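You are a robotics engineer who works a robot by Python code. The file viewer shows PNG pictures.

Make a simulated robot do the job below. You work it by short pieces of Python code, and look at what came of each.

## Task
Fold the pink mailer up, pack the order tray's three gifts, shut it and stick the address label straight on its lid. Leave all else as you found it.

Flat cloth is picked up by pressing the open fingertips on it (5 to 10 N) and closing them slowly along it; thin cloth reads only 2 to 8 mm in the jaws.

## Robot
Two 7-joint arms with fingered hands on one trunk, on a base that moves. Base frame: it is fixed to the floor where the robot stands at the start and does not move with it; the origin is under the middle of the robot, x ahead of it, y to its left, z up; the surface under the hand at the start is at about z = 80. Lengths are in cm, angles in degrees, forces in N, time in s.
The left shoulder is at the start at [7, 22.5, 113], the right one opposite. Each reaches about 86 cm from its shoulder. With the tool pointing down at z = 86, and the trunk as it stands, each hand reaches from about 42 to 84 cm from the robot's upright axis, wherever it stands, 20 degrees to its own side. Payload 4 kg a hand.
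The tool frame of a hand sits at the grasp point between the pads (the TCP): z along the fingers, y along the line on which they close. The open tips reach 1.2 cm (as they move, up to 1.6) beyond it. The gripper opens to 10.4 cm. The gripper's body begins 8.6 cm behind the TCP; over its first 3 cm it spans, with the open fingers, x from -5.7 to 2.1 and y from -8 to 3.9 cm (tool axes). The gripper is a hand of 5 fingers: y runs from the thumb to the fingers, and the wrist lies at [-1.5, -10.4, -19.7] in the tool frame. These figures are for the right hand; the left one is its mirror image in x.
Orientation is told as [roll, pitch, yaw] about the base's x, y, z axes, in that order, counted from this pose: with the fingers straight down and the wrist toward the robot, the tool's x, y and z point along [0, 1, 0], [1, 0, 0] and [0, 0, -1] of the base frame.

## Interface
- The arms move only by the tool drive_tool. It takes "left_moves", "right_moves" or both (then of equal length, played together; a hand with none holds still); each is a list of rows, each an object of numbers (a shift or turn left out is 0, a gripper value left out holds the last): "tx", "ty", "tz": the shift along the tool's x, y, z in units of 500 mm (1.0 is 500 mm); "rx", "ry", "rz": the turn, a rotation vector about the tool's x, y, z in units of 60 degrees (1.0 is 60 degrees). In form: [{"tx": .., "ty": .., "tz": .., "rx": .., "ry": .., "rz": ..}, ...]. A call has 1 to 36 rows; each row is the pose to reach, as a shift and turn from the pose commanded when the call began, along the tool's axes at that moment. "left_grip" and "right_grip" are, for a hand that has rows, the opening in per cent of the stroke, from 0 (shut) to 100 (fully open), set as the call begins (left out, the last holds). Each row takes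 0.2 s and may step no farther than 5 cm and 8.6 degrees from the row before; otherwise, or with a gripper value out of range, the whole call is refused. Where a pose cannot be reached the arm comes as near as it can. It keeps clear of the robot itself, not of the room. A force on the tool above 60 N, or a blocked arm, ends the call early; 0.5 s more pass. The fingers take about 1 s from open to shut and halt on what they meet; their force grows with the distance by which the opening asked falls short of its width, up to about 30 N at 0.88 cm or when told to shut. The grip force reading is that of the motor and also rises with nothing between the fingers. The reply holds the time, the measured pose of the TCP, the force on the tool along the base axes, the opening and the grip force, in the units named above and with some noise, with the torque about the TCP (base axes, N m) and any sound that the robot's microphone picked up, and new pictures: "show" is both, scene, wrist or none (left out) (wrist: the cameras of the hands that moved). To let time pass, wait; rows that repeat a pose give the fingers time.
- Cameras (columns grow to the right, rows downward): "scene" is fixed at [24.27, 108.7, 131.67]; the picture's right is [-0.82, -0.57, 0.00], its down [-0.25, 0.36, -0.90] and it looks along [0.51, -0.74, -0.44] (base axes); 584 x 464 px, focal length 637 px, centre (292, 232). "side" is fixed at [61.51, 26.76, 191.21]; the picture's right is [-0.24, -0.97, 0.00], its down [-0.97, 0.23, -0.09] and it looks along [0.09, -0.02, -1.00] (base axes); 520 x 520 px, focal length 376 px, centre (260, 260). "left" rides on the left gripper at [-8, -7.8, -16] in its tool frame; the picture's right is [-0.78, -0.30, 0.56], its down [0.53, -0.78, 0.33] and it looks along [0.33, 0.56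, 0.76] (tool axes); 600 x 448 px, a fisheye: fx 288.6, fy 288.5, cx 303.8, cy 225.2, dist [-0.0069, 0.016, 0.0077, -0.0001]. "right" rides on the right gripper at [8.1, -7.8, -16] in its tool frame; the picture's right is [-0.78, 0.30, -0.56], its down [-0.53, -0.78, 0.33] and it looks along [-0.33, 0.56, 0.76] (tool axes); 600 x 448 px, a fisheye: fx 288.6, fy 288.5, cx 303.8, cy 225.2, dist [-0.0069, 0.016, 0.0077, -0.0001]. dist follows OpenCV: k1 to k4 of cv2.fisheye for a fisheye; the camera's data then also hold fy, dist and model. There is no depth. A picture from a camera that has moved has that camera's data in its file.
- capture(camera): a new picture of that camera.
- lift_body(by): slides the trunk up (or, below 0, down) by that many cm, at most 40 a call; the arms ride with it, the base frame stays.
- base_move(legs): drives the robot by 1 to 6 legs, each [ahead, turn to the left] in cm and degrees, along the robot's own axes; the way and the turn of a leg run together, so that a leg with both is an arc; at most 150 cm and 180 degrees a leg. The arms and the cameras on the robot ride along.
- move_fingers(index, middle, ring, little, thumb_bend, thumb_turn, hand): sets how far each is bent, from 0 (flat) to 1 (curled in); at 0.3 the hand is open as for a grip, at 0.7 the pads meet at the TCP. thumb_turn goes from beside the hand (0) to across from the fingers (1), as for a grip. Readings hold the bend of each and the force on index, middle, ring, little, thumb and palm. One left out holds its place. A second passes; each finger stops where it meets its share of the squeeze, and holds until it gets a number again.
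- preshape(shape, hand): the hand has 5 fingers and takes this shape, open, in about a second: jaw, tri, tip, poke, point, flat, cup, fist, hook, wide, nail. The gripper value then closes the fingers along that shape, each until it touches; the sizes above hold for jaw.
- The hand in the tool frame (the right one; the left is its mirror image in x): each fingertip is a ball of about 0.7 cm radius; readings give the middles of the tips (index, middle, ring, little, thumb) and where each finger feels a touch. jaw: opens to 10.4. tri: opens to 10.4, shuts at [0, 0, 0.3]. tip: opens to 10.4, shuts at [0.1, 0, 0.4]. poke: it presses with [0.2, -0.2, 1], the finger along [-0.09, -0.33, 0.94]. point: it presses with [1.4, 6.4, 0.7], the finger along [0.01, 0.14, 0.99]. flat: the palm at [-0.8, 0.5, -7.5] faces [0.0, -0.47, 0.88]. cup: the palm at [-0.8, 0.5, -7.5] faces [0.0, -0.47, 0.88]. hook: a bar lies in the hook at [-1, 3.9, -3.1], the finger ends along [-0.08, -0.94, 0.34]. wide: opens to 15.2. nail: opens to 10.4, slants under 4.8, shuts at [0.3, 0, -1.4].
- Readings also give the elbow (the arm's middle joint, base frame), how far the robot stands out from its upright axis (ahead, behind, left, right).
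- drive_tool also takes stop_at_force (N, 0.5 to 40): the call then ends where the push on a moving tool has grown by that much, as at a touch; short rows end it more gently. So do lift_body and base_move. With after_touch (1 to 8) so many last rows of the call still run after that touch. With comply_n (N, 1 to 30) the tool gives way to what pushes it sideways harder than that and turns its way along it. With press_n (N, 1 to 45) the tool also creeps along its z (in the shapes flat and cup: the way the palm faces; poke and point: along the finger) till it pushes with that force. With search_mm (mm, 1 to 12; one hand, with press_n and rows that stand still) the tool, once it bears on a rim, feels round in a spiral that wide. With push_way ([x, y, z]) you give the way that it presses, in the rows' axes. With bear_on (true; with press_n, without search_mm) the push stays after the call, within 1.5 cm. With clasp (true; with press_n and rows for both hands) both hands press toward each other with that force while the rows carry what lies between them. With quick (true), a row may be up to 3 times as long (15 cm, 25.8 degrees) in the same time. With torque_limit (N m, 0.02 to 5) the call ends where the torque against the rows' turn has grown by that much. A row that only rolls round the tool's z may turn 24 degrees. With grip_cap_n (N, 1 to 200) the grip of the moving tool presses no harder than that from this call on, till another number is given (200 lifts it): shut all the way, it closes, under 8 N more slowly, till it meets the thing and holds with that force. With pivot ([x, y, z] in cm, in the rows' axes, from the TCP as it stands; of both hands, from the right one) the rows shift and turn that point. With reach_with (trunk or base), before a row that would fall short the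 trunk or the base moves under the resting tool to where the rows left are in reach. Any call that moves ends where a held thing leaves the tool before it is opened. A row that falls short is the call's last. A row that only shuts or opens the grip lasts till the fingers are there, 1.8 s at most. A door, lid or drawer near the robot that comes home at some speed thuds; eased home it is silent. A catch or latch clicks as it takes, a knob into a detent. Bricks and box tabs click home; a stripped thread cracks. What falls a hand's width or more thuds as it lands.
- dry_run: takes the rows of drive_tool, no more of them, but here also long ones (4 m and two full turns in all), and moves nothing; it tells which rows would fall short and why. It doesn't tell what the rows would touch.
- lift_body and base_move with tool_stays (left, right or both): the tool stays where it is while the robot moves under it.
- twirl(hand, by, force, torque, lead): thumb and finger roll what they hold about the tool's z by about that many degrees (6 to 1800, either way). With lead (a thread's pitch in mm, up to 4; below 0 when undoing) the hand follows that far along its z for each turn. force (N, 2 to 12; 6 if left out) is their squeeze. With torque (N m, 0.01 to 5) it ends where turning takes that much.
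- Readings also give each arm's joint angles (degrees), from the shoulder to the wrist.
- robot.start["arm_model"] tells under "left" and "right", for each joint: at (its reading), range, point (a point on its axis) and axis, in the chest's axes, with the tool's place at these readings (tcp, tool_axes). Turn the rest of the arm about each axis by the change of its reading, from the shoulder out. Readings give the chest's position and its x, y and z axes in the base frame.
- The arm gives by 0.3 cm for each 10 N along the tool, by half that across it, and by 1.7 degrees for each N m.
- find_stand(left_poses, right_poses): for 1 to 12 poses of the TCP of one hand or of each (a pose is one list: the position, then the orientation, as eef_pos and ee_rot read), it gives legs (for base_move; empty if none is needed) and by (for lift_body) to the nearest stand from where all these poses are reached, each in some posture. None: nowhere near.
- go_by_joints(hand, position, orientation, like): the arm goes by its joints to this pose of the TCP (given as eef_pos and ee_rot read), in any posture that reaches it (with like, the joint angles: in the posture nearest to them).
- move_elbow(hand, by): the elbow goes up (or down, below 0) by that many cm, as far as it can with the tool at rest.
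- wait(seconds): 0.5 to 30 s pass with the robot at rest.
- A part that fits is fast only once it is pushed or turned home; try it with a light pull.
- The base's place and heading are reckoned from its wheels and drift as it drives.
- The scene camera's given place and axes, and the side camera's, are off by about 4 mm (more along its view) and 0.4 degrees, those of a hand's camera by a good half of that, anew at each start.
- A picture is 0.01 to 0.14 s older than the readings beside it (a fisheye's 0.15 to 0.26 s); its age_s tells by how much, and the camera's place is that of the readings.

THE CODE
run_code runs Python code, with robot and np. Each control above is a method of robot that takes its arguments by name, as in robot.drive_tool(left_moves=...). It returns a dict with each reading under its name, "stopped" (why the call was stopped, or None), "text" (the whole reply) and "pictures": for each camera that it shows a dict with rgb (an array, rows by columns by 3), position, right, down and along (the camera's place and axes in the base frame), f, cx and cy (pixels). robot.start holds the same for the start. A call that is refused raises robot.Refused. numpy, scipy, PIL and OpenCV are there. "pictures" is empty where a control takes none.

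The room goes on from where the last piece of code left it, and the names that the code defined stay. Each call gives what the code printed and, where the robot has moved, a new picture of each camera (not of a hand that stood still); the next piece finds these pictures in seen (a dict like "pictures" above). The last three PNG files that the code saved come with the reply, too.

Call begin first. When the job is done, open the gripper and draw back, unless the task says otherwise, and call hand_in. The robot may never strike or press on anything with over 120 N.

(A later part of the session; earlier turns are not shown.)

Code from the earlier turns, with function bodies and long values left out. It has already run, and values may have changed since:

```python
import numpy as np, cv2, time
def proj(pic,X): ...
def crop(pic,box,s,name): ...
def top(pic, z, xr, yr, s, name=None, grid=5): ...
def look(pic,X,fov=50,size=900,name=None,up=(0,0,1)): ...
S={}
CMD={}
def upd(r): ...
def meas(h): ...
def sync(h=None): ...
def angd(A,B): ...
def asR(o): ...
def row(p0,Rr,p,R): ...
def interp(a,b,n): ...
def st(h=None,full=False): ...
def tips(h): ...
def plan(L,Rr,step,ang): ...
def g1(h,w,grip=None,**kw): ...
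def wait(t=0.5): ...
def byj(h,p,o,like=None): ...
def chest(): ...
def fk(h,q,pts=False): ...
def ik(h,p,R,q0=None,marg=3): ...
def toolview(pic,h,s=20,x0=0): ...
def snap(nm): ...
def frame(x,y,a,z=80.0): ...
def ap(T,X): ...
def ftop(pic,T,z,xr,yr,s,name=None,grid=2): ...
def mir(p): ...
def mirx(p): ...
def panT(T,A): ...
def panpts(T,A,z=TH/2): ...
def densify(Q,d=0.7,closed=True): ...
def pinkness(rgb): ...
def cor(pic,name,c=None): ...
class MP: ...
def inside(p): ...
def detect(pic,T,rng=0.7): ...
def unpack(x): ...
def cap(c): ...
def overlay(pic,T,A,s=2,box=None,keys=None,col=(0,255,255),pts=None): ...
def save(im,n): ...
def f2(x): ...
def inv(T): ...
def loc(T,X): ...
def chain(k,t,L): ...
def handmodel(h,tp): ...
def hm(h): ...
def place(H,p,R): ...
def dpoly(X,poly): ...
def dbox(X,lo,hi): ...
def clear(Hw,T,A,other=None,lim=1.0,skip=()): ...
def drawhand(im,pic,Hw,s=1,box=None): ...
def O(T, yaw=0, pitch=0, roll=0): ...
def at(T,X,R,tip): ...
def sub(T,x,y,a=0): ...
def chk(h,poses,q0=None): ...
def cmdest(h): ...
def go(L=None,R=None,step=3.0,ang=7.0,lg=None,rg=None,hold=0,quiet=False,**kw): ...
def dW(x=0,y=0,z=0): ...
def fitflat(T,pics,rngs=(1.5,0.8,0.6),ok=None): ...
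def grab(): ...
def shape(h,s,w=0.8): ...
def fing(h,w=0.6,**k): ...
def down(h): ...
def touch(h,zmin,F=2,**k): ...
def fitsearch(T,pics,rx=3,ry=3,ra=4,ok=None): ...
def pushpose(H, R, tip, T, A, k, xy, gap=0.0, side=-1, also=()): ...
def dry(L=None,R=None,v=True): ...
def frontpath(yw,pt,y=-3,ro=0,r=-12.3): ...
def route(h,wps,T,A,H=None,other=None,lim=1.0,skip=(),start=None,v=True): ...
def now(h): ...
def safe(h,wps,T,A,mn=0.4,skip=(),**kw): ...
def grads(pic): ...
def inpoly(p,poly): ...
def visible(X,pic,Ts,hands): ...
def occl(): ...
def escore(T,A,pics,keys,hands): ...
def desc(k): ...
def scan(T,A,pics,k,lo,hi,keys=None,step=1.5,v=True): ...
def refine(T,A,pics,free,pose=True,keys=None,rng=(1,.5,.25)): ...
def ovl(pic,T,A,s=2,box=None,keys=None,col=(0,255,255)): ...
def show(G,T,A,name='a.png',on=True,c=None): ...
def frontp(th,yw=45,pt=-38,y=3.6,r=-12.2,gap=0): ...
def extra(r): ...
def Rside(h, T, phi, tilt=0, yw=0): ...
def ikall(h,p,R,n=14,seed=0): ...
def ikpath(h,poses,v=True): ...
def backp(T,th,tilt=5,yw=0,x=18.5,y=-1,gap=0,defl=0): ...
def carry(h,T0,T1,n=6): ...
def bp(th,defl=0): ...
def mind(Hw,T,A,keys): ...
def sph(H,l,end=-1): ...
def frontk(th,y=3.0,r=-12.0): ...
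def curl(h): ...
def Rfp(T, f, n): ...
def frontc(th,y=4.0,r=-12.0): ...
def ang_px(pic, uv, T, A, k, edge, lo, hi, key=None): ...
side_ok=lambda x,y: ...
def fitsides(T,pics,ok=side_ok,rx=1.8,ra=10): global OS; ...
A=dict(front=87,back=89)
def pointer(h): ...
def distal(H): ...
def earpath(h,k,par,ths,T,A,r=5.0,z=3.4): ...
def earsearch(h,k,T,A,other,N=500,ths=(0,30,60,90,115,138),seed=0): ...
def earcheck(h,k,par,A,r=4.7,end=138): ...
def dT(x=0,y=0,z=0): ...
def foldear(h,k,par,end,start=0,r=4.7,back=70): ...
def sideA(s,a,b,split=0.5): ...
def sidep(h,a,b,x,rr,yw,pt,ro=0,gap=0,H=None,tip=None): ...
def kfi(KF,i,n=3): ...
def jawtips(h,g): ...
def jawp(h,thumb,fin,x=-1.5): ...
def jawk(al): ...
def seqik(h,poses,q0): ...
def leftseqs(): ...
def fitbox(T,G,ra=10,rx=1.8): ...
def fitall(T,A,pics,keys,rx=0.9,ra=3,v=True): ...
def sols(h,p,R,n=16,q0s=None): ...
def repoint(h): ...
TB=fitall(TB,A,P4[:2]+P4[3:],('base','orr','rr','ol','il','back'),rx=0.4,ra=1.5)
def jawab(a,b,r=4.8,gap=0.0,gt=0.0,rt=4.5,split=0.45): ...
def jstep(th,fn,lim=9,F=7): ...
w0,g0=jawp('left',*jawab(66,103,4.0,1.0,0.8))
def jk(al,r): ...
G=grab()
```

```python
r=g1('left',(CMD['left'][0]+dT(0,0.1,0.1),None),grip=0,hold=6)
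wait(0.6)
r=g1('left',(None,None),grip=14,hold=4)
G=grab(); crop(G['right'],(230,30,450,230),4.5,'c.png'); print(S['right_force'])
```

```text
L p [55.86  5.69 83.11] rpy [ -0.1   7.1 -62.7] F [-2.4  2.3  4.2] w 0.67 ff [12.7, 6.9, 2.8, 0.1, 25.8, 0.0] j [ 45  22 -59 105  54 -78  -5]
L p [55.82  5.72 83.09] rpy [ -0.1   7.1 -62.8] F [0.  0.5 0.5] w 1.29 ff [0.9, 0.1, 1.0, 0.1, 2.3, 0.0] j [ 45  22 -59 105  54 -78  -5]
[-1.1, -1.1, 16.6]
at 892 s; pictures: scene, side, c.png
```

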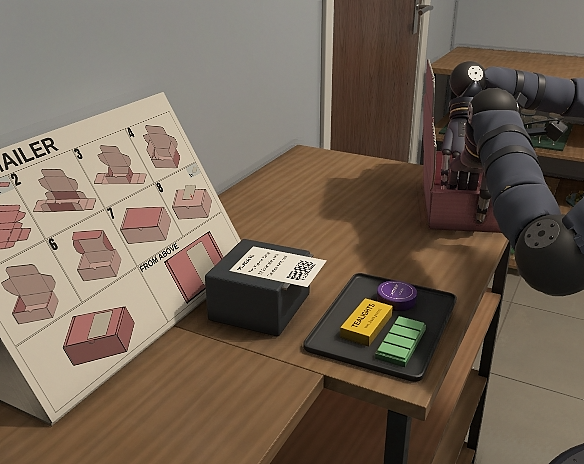

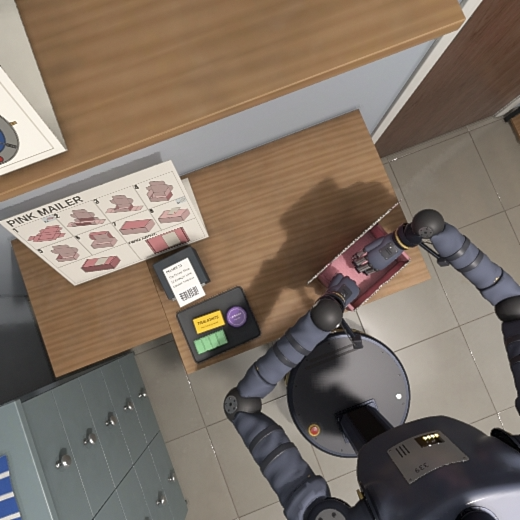

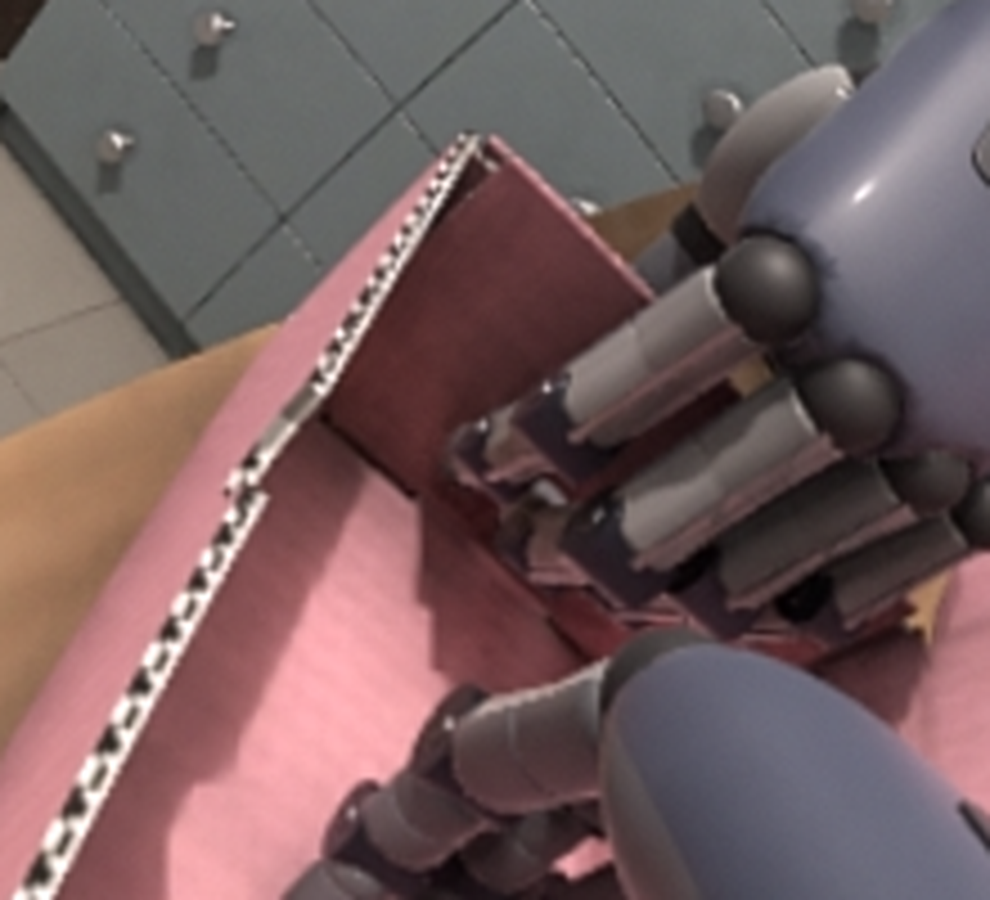

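```python
print({k:v for k,v in S.items() if 'hear' in k or 'sound' in k}); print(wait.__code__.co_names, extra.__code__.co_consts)
r=g1('left',(None,None),grip=22,hold=4)
p,R=meas('left'); print([None if t is None else loc(TB,p+R@np.array(t)).round(2).tolist() for t in S['left_touch']])
G=grab(); crop(G['right'],(280,50,440,200),6,'c.png'); crop(G['left'],(250,180,410,330),6,'b.png')
```

```text
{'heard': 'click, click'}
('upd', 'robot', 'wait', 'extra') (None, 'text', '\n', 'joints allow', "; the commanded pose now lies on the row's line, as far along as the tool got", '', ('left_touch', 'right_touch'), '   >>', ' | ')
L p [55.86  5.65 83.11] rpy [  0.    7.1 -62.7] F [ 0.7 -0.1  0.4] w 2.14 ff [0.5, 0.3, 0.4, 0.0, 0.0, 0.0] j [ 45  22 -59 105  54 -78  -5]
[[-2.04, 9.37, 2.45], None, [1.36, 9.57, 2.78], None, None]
at 894 s; pictures: scene, left, side, c.png, b.png
```

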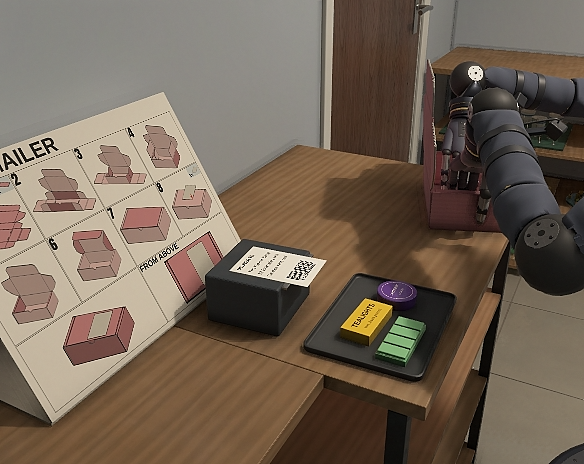

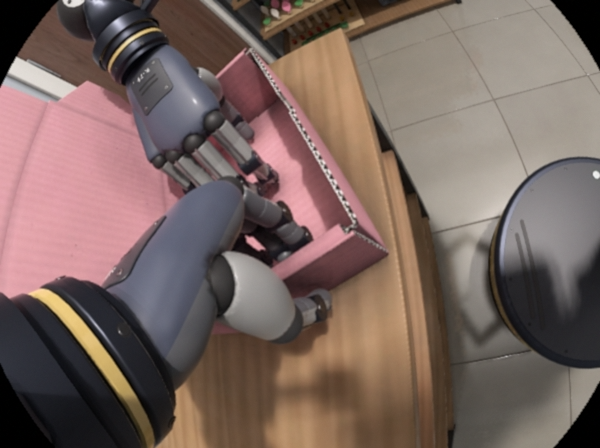

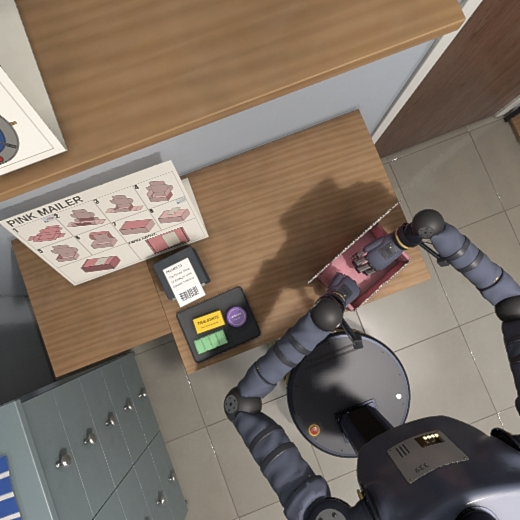

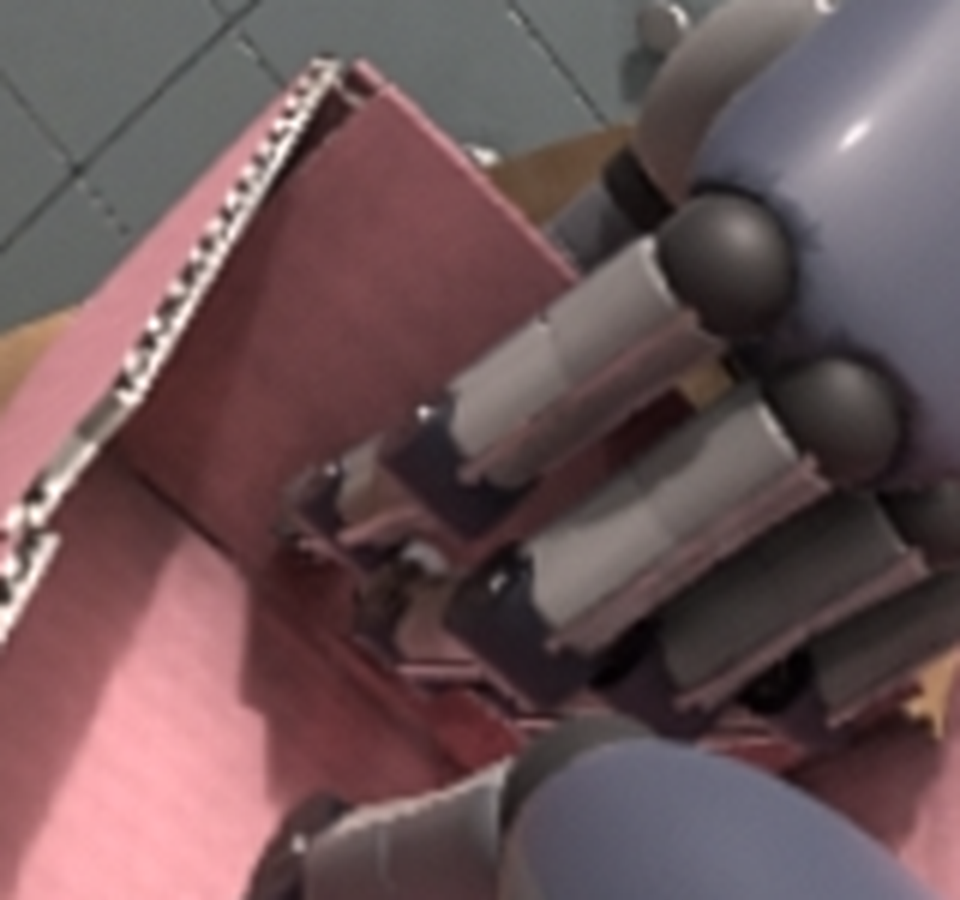

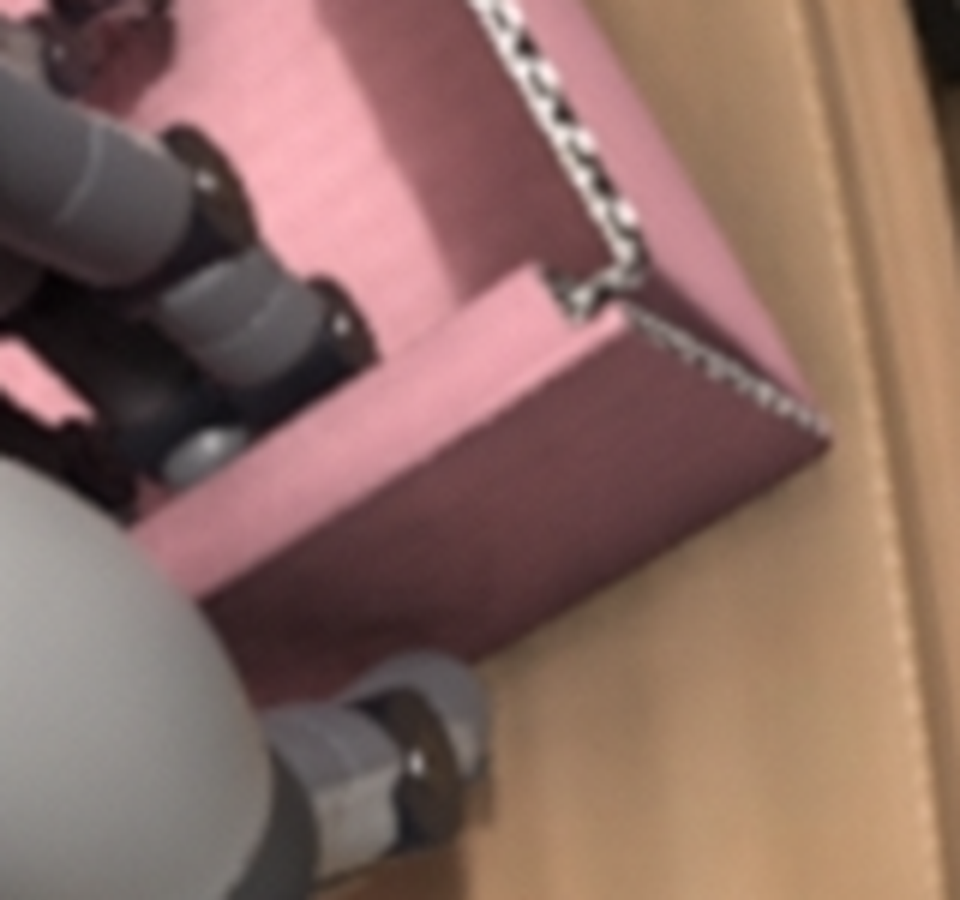

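```python
S.pop('heard',None)
def tch(h):
    p,R=meas(h); return [None if t is None else loc(TB,p+R@np.array(t)).round(2).tolist() for t in S[h+'_touch']]
r=g1('left',(CMD['left'][0]+[0,0,0.4],None),step=0.3,quiet=True)
r=g1('left',(None,None),grip=7,hold=4); print(tch('left'))
for i in range(3):
    r=g1('left',(CMD['left'][0]+[0,0,-0.35],None),step=0.12,hold=1,stop_at_force=20); print(tch('left'))
    if 'heard' in S: break
G=grab(); crop(G['right'],(280,50,440,200),6,'c.png')
```

```text
L p [55.82  5.84 83.45] rpy [ -0.1   7.6 -62.8] F [-1.5  2.5  0.2] w 1.12 ff [4.2, 2.1, 1.6, 0.0, 10.9, 0.0] j [ 46  22 -58 105  55 -79  -5]
[[-2.04, 10.02, 3.14], [-0.45, 10.01, 3.08], [1.24, 9.94, 3.3], None, [-1.43, 10.83, 3.37]]
L p [55.76  5.61 83.45] rpy [  0.    7.4 -62.8] F [-3.5  3.8  7. ] w 1.11 ff [2.5, 1.3, 0.9, 0.1, 9.5, 0.1] j [ 46  22 -59 105  55 -79  -5]
[[-2.2, 9.9, 3.12], [-0.54, 9.89, 3.09], [1.09, 9.88, 3.3], None, [-1.59, 10.73, 3.31]]
L p [55.83  5.69 83.14] rpy [  0.3   7.3 -62.8] F [-3.   3.7 10.5] w 1.12 ff [3.6, 2.2, 1.4, 0.0, 12.7, 0.1] j [ 46  22 -59 105  54 -79  -5]
[[-2.12, 9.97, 2.76], [-0.42, 9.98, 2.78], [1.22, 9.97, 3.17], None, [-1.47, 10.92, 3.01]]
L p [55.77  5.67 82.86] rpy [  0.3   7.3 -62.8] F [-1.1  3.   8.6] w 0.99 ff [2.4, 1.8, 1.3, 0.0, 9.4, 0.0] j [ 45  22 -59 105  54 -78  -6]
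[[-2.16, 9.98, 2.43], [-0.5, 9.98, 2.48], [1.12, 10.02, 2.7], None, [-1.56, 10.8, 2.69]]
at 901 s; pictures: scene, left, side, c.png
```

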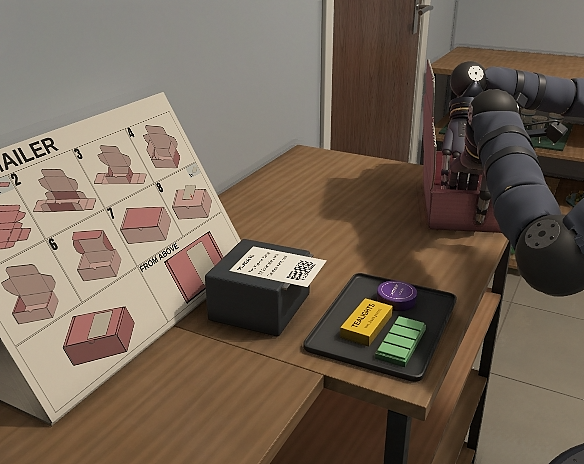

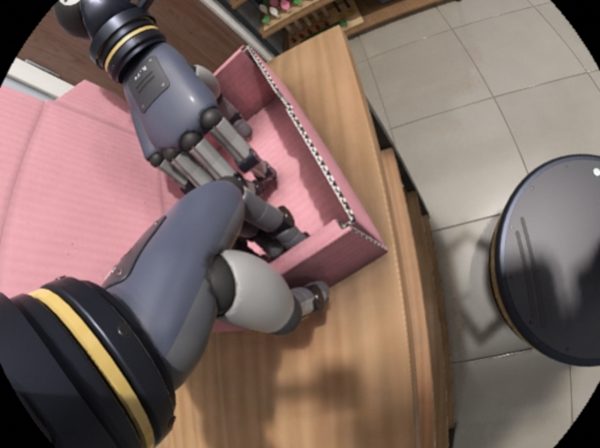

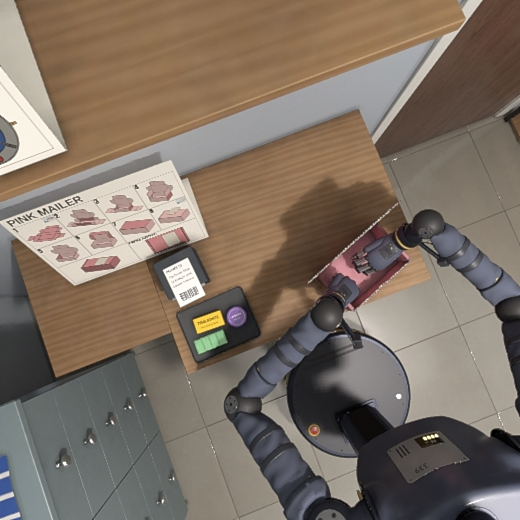

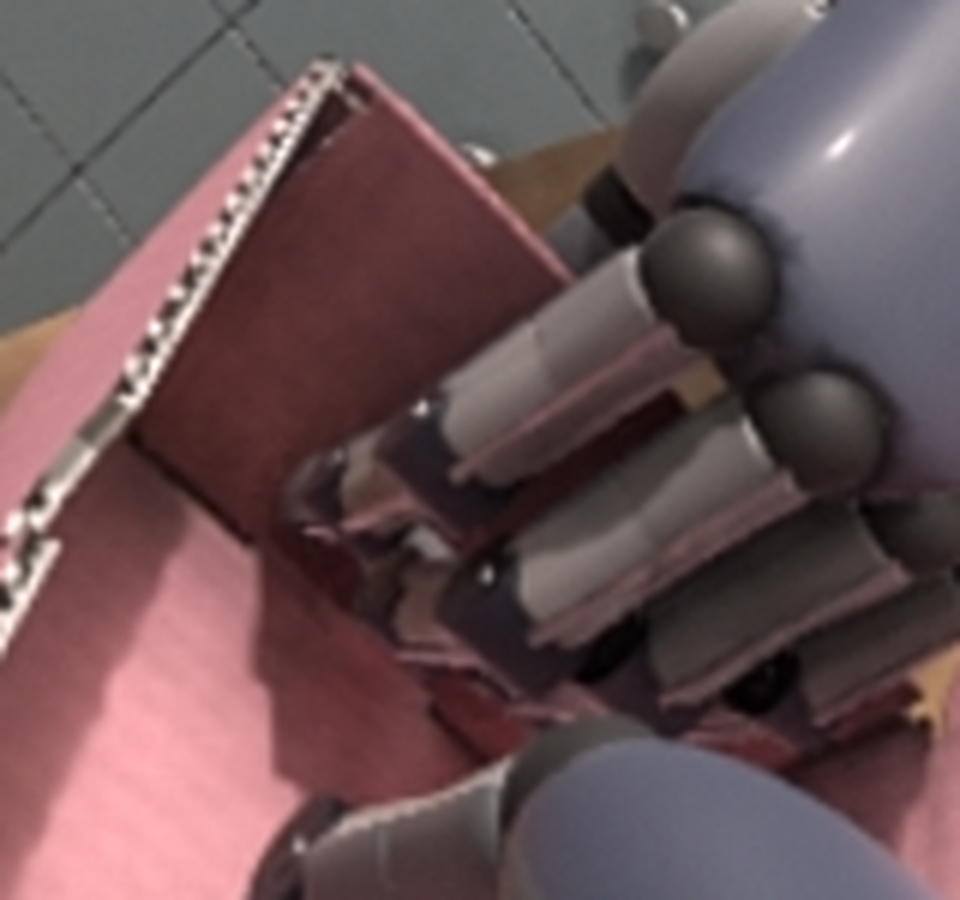

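```python
def dots(pic,Xs,box,s,name,cols=None):
    x0,y0,x1,y1=box; im=cv2.resize(pic['rgb'][y0:y1,x0:x1],None,fx=s,fy=s,interpolation=cv2.INTER_CUBIC).copy()
    for i,X in enumerate(Xs):
        u=proj(pic,np.atleast_2d(X)); c=(cols or [(0,255,255),(255,255,0),(0,255,0),(255,0,0),(0,0,255)])[i%5]
        pts=((u-[x0,y0]+0.5)*s).round().astype(int)
        for a,b in zip(pts[:-1],pts[1:]): cv2.line(im,tuple(a),tuple(b),c,1,cv2.LINE_AA)
        for a in pts: cv2.circle(im,tuple(a),2,c,-1)
    if name: save(im,name)
    return im
def rimline(sp,a=90,b=180):
    T=panT(TB,{**A,**sideA('l',a,b,sp)}); return np.array([ap(T['ol'],[-6.8,17.95,0]),ap(T['rl'],[-6.45,17.95,0]),ap(T['rl'],[-6.45,18.55,0]),ap(T['rl'],[-3,18.55,0])])
print(loc(TB,rimline(0.5)).round(2),loc(TB,rimline(0.3)).round(2))
dots(G['left'],[rimline(0.5),rimline(0.3)],(300,200,380,270),12,'a.png')
crop(G['left'],(300,200,380,270),12,'b.png')
def botline(sp):
    T=panT(TB,{**A,**sideA('l',90,180,sp)}); return ap(T['il'],[[-6.1,25.5,0],[-4.6,25.5,0],[-4.6,25.8,0],[-2.4,25.8,0],[-2.4,25.5,0],[2,25.5,0]])
dots(G['right'],[botline(0.5),botline(0.3),rimline(0.5),rimline(0.3)],(290,50,380,170),8,'c.png')
```

```text
[[-6.8  10.88  7.23]
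 [-6.45 10.8   7.3 ]
 [-6.45 10.2   7.3 ]
 [-3.   10.2   7.3 ]] [[-6.8  10.88  7.23]
 [-6.45 10.84  7.29]
 [-6.45 10.36  7.64]
 [-3.   10.36  7.64]]
at 901 s; pictures: a.png, b.png, c.png
```

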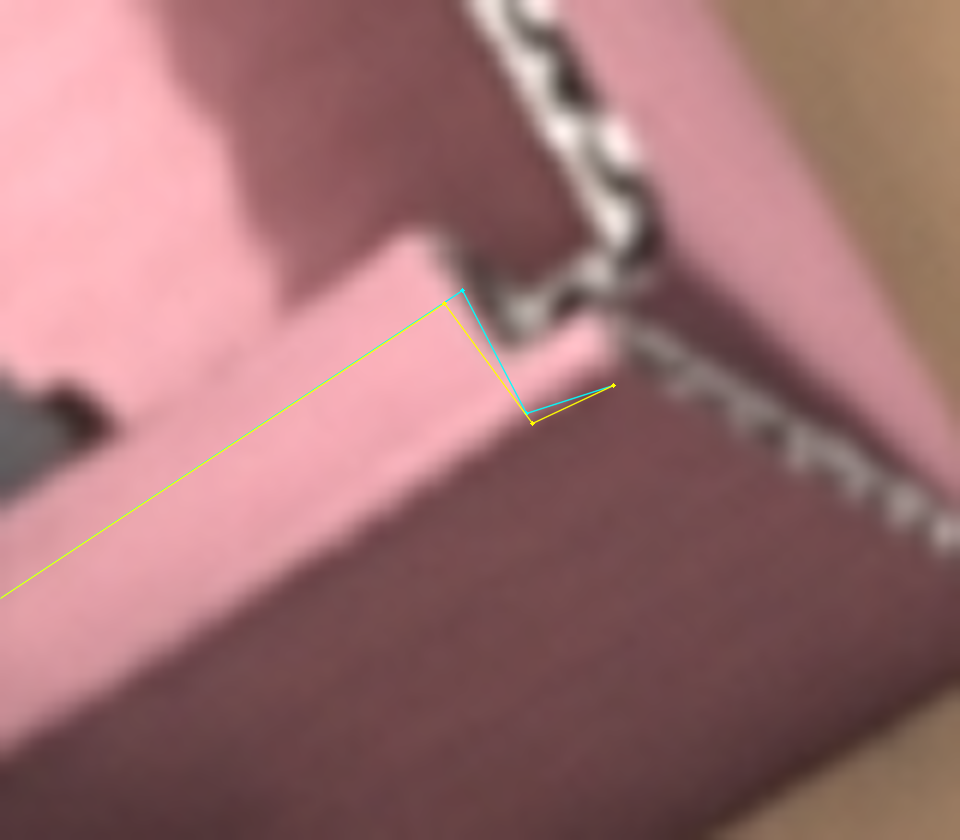

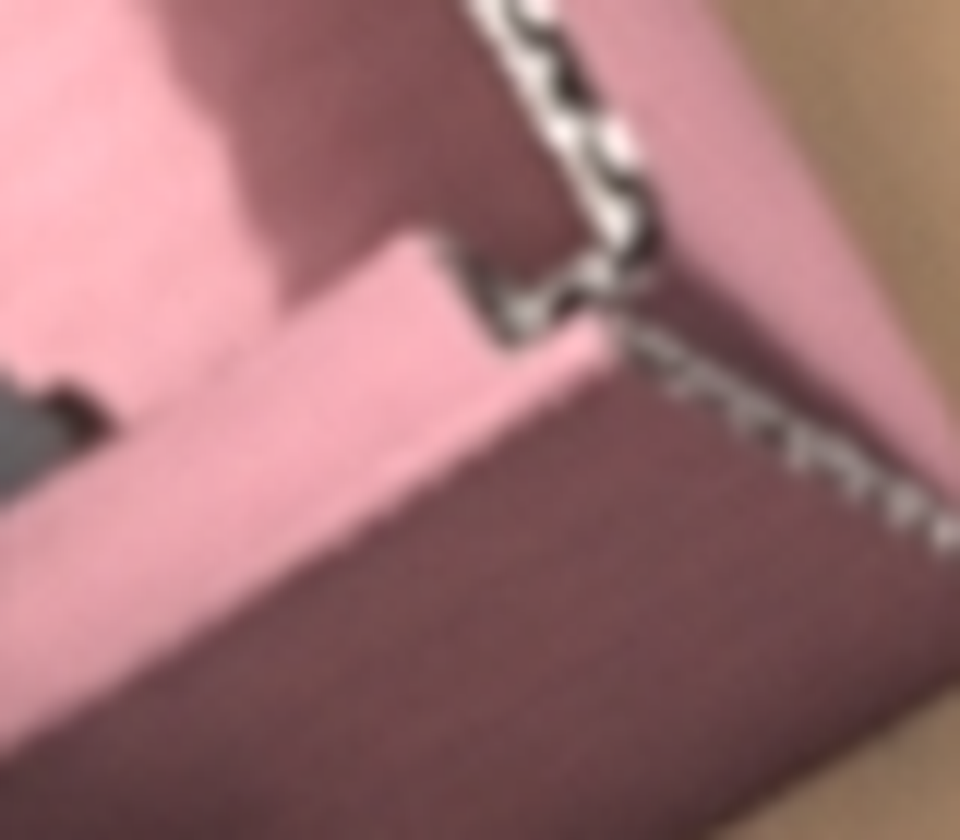

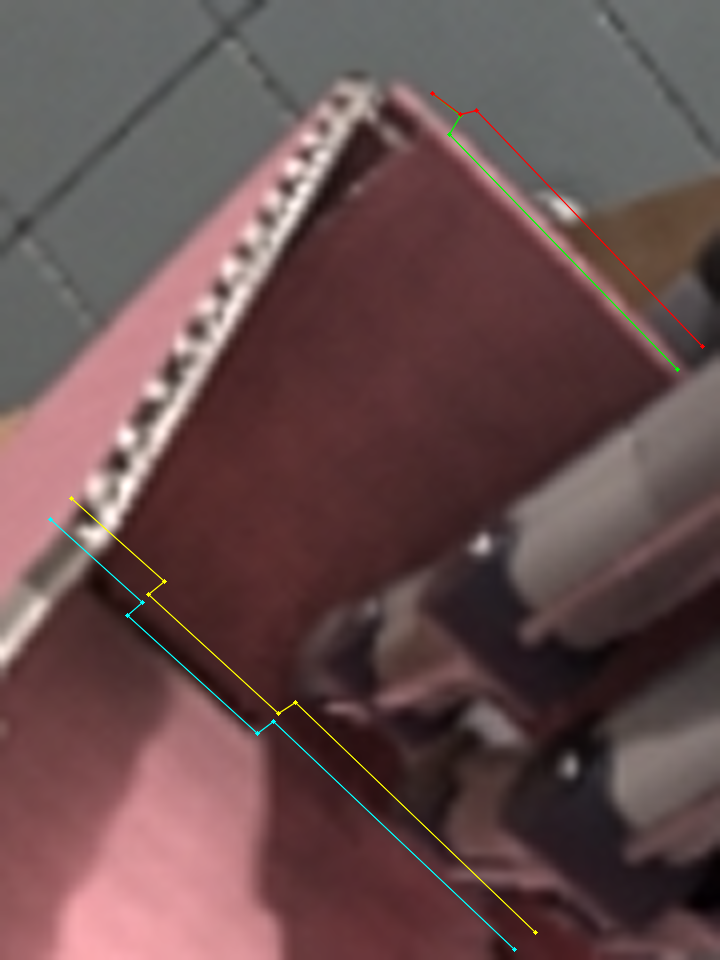

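```python
r=g1('left',(CMD['left'][0]+[0,0,-0.3],None),grip=11,step=0.1,hold=2); print(tch('left'))
r=g1('left',(CMD['left'][0]+[0,0,-0.2],None),grip=15,step=0.1,hold=2); print(tch('left'))
G=grab(); dots(G['right'],[botline(0.5)],(290,50,380,170),8,'c.png')
r=g1('left',(None,None),grip=22,hold=4); print(tch('left'))
G=grab(); dots(G['right'],[botline(0.5)],(290,50,380,170),8,'b.png')
```

```text
L p [55.85  5.67 82.22] rpy [  0.    7.6 -63. ] F [-0.5  0.5  1.6] w 1.1 ff [0.6, 0.2, 0.1, 0.0, 2.0, 0.0] j [ 45  22 -59 104  54 -78  -6]
[[-2.12, 9.93, 1.79], None, None, None, [-1.49, 10.84, 2.03]]
L p [55.76  5.74 81.9 ] rpy [ -0.1   7.6 -62.8] F [-2.   3.   0.7] w 1.56 ff [0.6, 0.0, 0.2, 0.1, 3.5, 0.1] j [ 45  22 -59 104  54 -77  -6]
[[-2.14, 9.78, 1.37], None, None, None, [-1.64, 11.03, 1.93]]
L p [55.91  5.66 81.99] rpy [  0.    7.5 -62.9] F [ 0.6 -0.4 -0.2] w 2.16 ff [0.2, 0.3, 0.1, 0.1, 0.0, 0.0] j [ 45  22 -59 104  54 -77  -6]
[None, [-0.29, 9.35, 1.46], None, None, None]
at 906 s; pictures: scene, left, side, c.png, b.png
```

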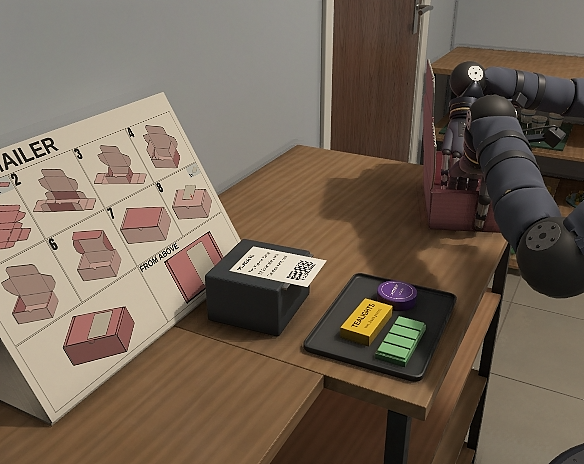

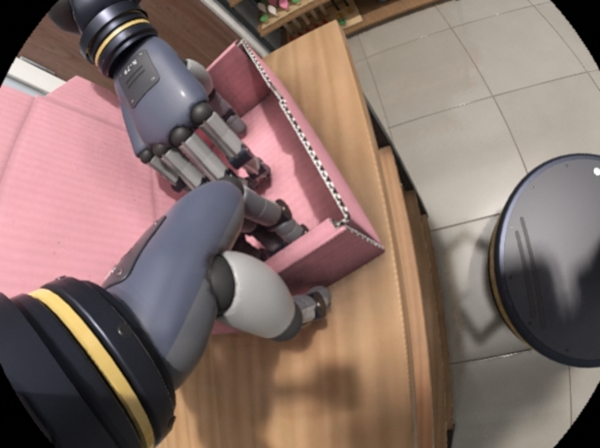

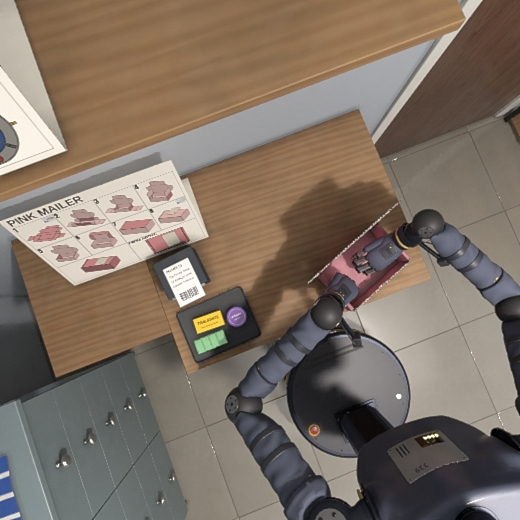

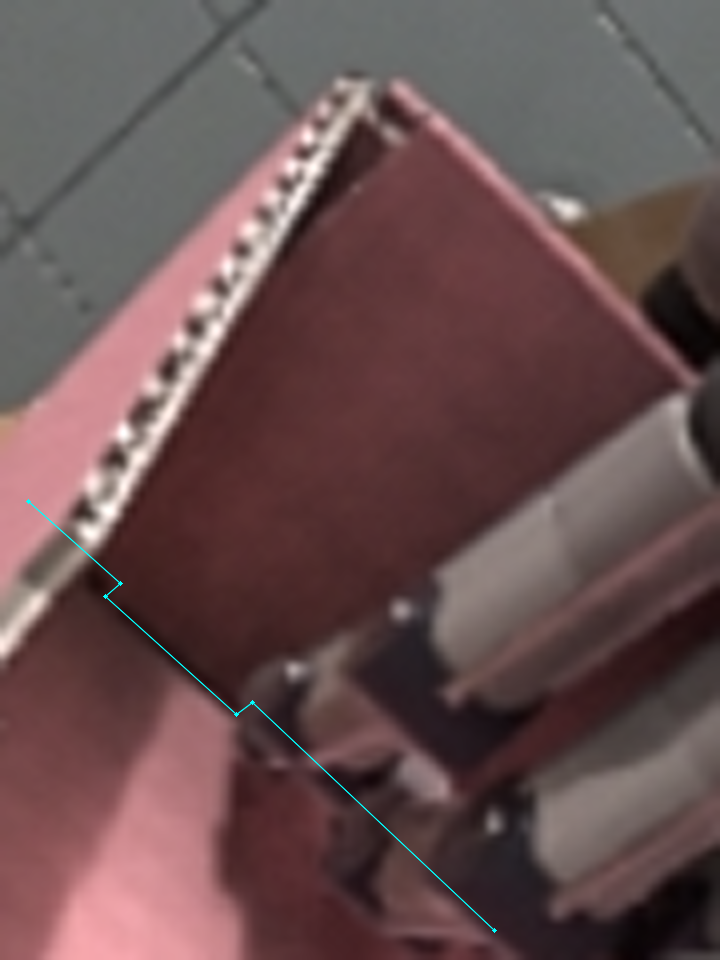

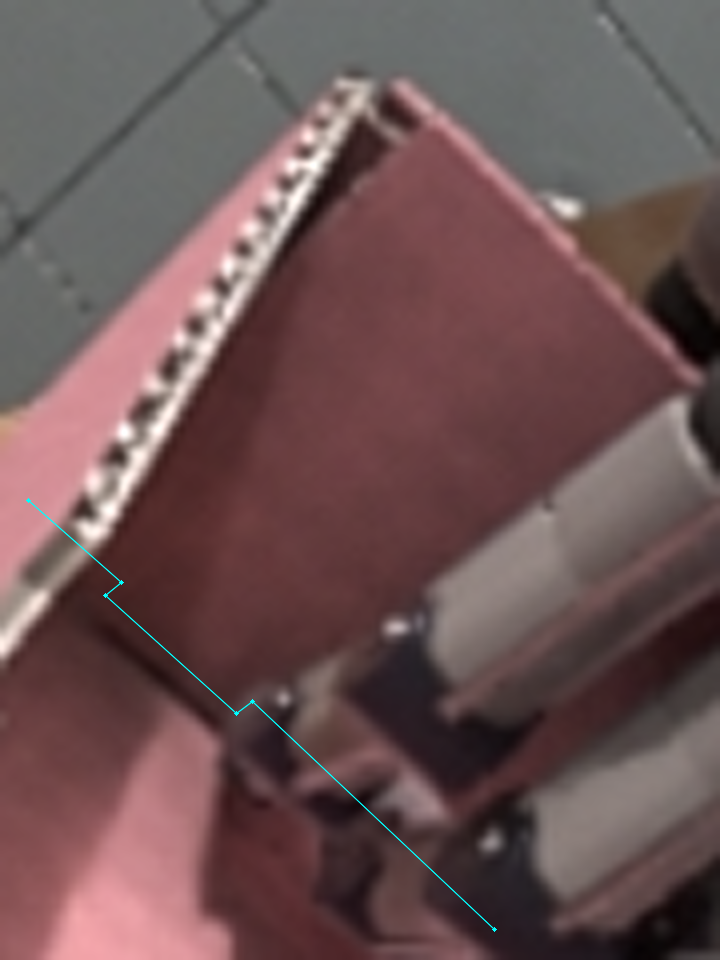

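```python
RL=O(TB,-90,-3,0)
pl=at(TB,[0.0,10.42,2.6],RL,[0,0,0.3])
print(route('left',[pl],TB,{**A,**sideA('l',90,180)},skip=('il','ol','ebl','efl','rl'),lim=2))
r=g1('left',pl,grip=19,step=0.3,ang=2.5,stop_at_force=7,hold=1); print(tch('left'))
r=g1('left',(None,None),grip=8,hold=4); print(tch('left'))
A.update(sideA('l',90,180)); A['efl']=90; A['ebl']=90
CMD['right']=cmdest('right')
safe('right',[(CMD['right'][0]+[0,0,9.5],None),(ap(TB,[-5,-6,15]),O(TB,75,0,0))],TB,A,mn=-0.5,step=1.5,stop_at_force=22,skip=('base',))
shape('right','poke'); print(S['right_fingertips'],S['right_bend'])
Hk=hm('right'); tk=np.array(S['right_fingertips'][0])
G=grab(); show(G,TB,A)
```

```text
route l {'base': (0.99, 'ix3', 0), 'table': (1.14, 'ix3', 0), 'lid': (1.49, 'palm', 0), 'dl': (1.49, 'palm', 0), 'back': (1.74, 'li2', 0)}
{'base': (0.99, 'ix3', 0), 'table': (1.14, 'ix3', 0), 'lid': (1.49, 'palm', 0), 'dl': (1.49, 'palm', 0), 'back': (1.74, 'li2', 0)}
   >> stopped in row 7 (left hand): the held thing left the tool; the commanded pose is now the measured one
L p [57.07  6.3  82.81] rpy [ -0.1  -3.2 -62.7] F [ 0.9 -0.9  0.1] w 2.25 ff [0.4, 0.6, 0.0, 0.0, 0.0, 0.0] j [ 40  27 -54 106  57 -67 -12]
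[[-0.67, 9.28, 2.44], [1.01, 9.25, 2.35], None, None, None]
L p [56.95  6.49 82.62] rpy [ -0.3  -3.  -62.7] F [-2.2  3.2  0.2] w 1.32 ff [3.8, 2.3, 1.0, 0.1, 10.8, 0.0] j [ 40  27 -54 106  57 -67 -12]
[[-0.72, 9.97, 2.45], [1.03, 10.0, 2.43], [2.64, 9.89, 2.73], None, [-0.13, 10.95, 2.56]]
  route r {'ir': (0.71, 'th2', 0), 'table': (0.93, 'mi3', 0), 'rr': (0.71, 'th2', 0)}
R p [ 60.22 -10.48  94.57] rpy [  0.4  -0.1 102.2] F [ 0.   0.6 -0.1] w 5.91 ff [0.1, 0.1, 0.0, 0.0, 0.0, 0.1] j [ 47  41 -33 102  92 -95 -48]
[[0.19, 0.13, 0.27], [-0.89, -0.38, -4.71], [-2.49, -0.69, -5.47], [-3.84, -0.9, -6.18], [0.58, -0.28, -4.07]] [0.71, 0.93, 0.95, 0.96, 1.0, 1.0]
at 920 s; pictures: scene, right, left, side, a.png
```

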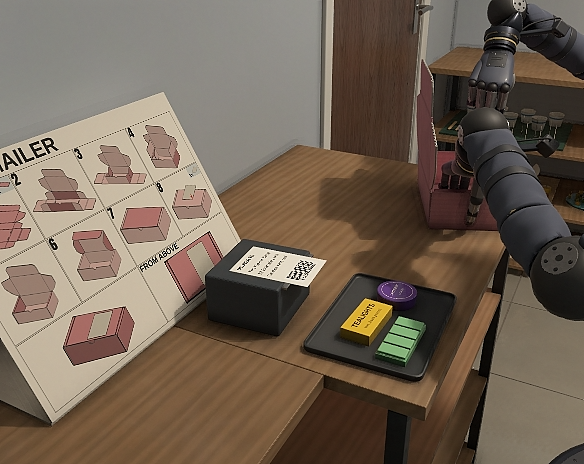

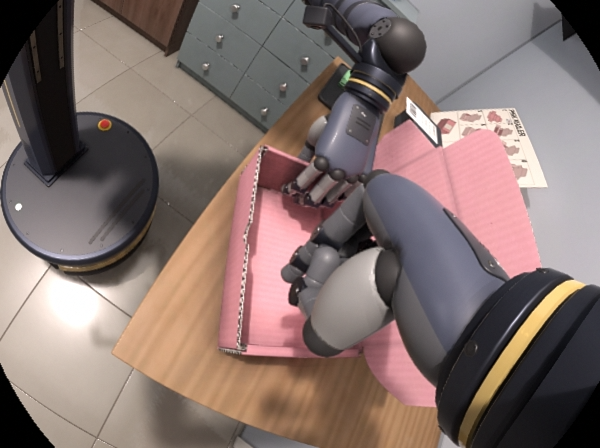

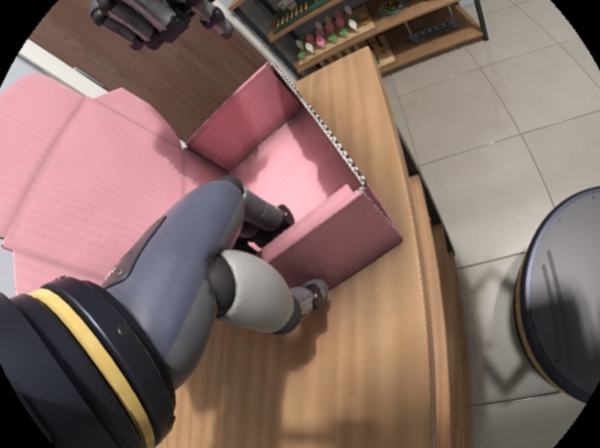

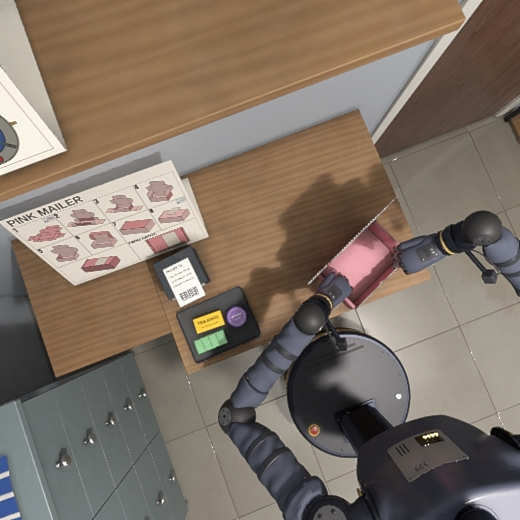

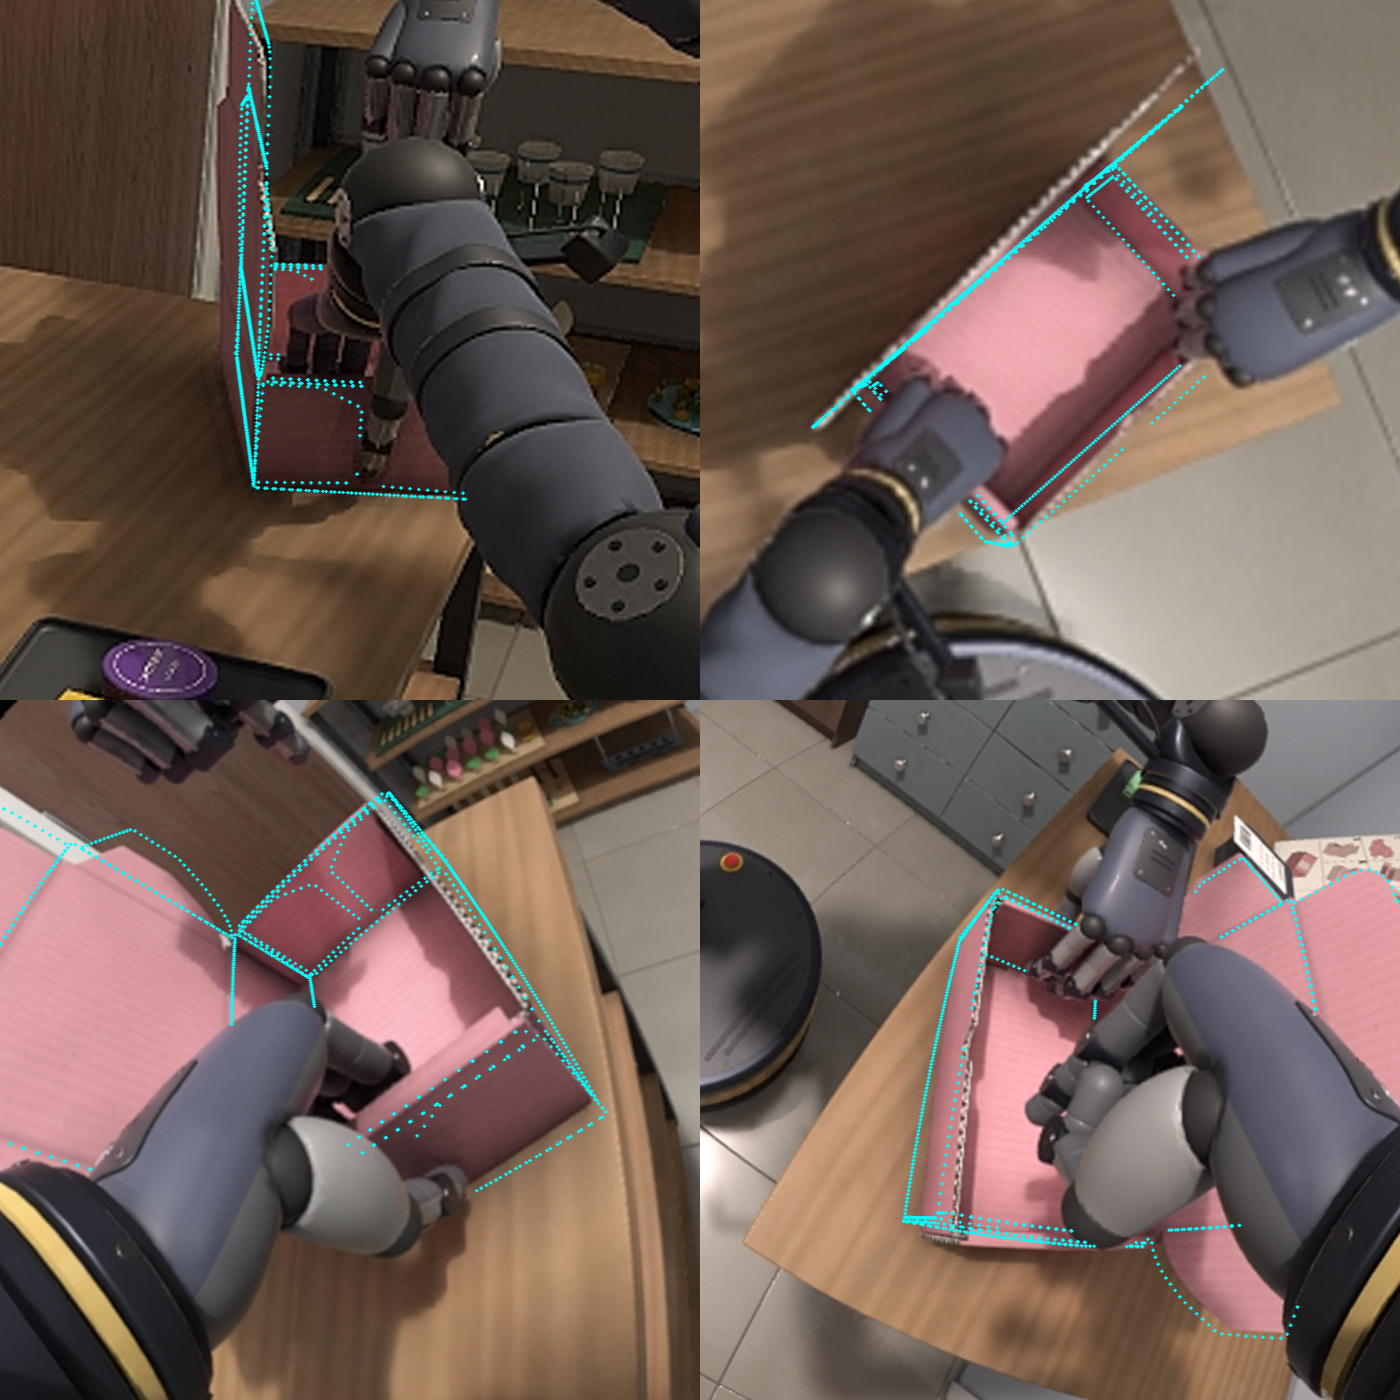

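```python
KW=('base','front','back','ol','orr','rr','rl','lid','tuck','dl','dr')
P4=[G['scene'],G['side'],G['right'],G['left']]
T2=fitall(sub(TB,0.6,-0.6,3.5),A,P4,KW,rx=0.8,ra=3); T2=fitall(T2,A,P4,KW,rx=0.4,ra=1.5); TB=T2
show(G,TB,A); print(tch('left'))
oth=now('left'); res=[]
def othd(Hw,oth):
    a=Hw[0]; b=oth[0]; D=np.linalg.norm(a[:,None,:3]-b[None,:,:3],axis=2)-a[:,None,3]-b[None,:,3]; i,j=np.unravel_index(D.argmin(),D.shape); return round(D.min(),1),Hw[1][i],oth[1][j]
for yw in (30,45,60,75,90):
    for pt in (-30,-15,0):
        for ro in (-30,-15,0,15,30):
            R=O(TB,yw,pt,ro); w=at(TB,[-5.2,10.15,8.05],R,tk); Hw=place(Hk,*w)
            d=othd(Hw,oth); ax=R@np.array([-0.09,-0.33,0.94]); res.append((d[0],yw,pt,ro,d[1:],loc(TB,TB[:3,3]+ax).round(2).tolist(),w))
res.sort(key=lambda r:-r[0])
for r_ in [r for r in res if r[5][2]<-0.78][:12]:
    q=seqik('right',[r_[6]],S['right_joint angles']); print(r_[:6],q[0],q[2].min(),[c for c in clear(place(Hk,*r_[6]),TB,A,None,lim=0.8) if c[2]!='ix3'][:2])
```

```text
fitall W [-7.16 -5.51] 23.04 score 1015 -> 1072
  fitall W [-7.18 -5.53] 23.04 score 1072 -> 1072
[[-0.8, 10.15, 2.4], [1.01, 10.11, 2.4], [2.5, 10.08, 2.73], None, [-0.07, 11.01, 2.44]]
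(np.float64(2.6), 60, -30, -30, (np.str_('ri1'), np.str_('palm')), [0.52, -0.19, -0.83]) 0.0 14 []
(np.float64(2.5), 75, -30, -30, (np.str_('ri1'), np.str_('palm')), [0.55, -0.05, -0.83]) 0.0 22 []
(np.float64(2.4), 45, -30, -30, (np.str_('mi1'), np.str_('palm')), [0.46, -0.32, -0.83]) 0.0 8 []
(np.float64(2.3), 90, -30, -30, (np.str_('ri2'), np.str_('palm')), [0.55, 0.1, -0.83]) 0.0 32 []
(np.float64(2.2), 90, -15, -30, (np.str_('ri2'), np.str_('palm')), [0.55, -0.12, -0.83]) 0.0 25 []
(np.float64(2.1), 30, -30, -30, (np.str_('mi1'), np.str_('palm')), [0.36, -0.43, -0.83]) 0.0 7 []
(np.float64(2.0), 75, -15, -30, (np.str_('ri1'), np.str_('palm')), [0.5, -0.26, -0.83]) 0.0 17 []
(np.float64(1.7), 45, -30, -15, (np.str_('mi1'), np.str_('palm')), [0.34, -0.12, -0.93]) 0.0 13 []
(np.float64(1.7), 60, -15, -30, (np.str_('ri1'), np.str_('palm')), [0.41, -0.38, -0.83]) 0.0 11 []
(np.float64(1.6), 30, -30, -15, (np.str_('mi1'), np.str_('palm')), [0.3, -0.21, -0.93]) 0.0 8 []
(np.float64(1.6), 45, -15, -30, (np.str_('mi1'), np.str_('palm')), [0.3, -0.47, -0.83]) 0.0 7 []
(np.float64(1.5), 60, -30, -15, (np.str_('ri1'), np.str_('palm')), [0.36, -0.03, -0.93]) 0.0 21 []
at 920 s; pictures: a.png
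```

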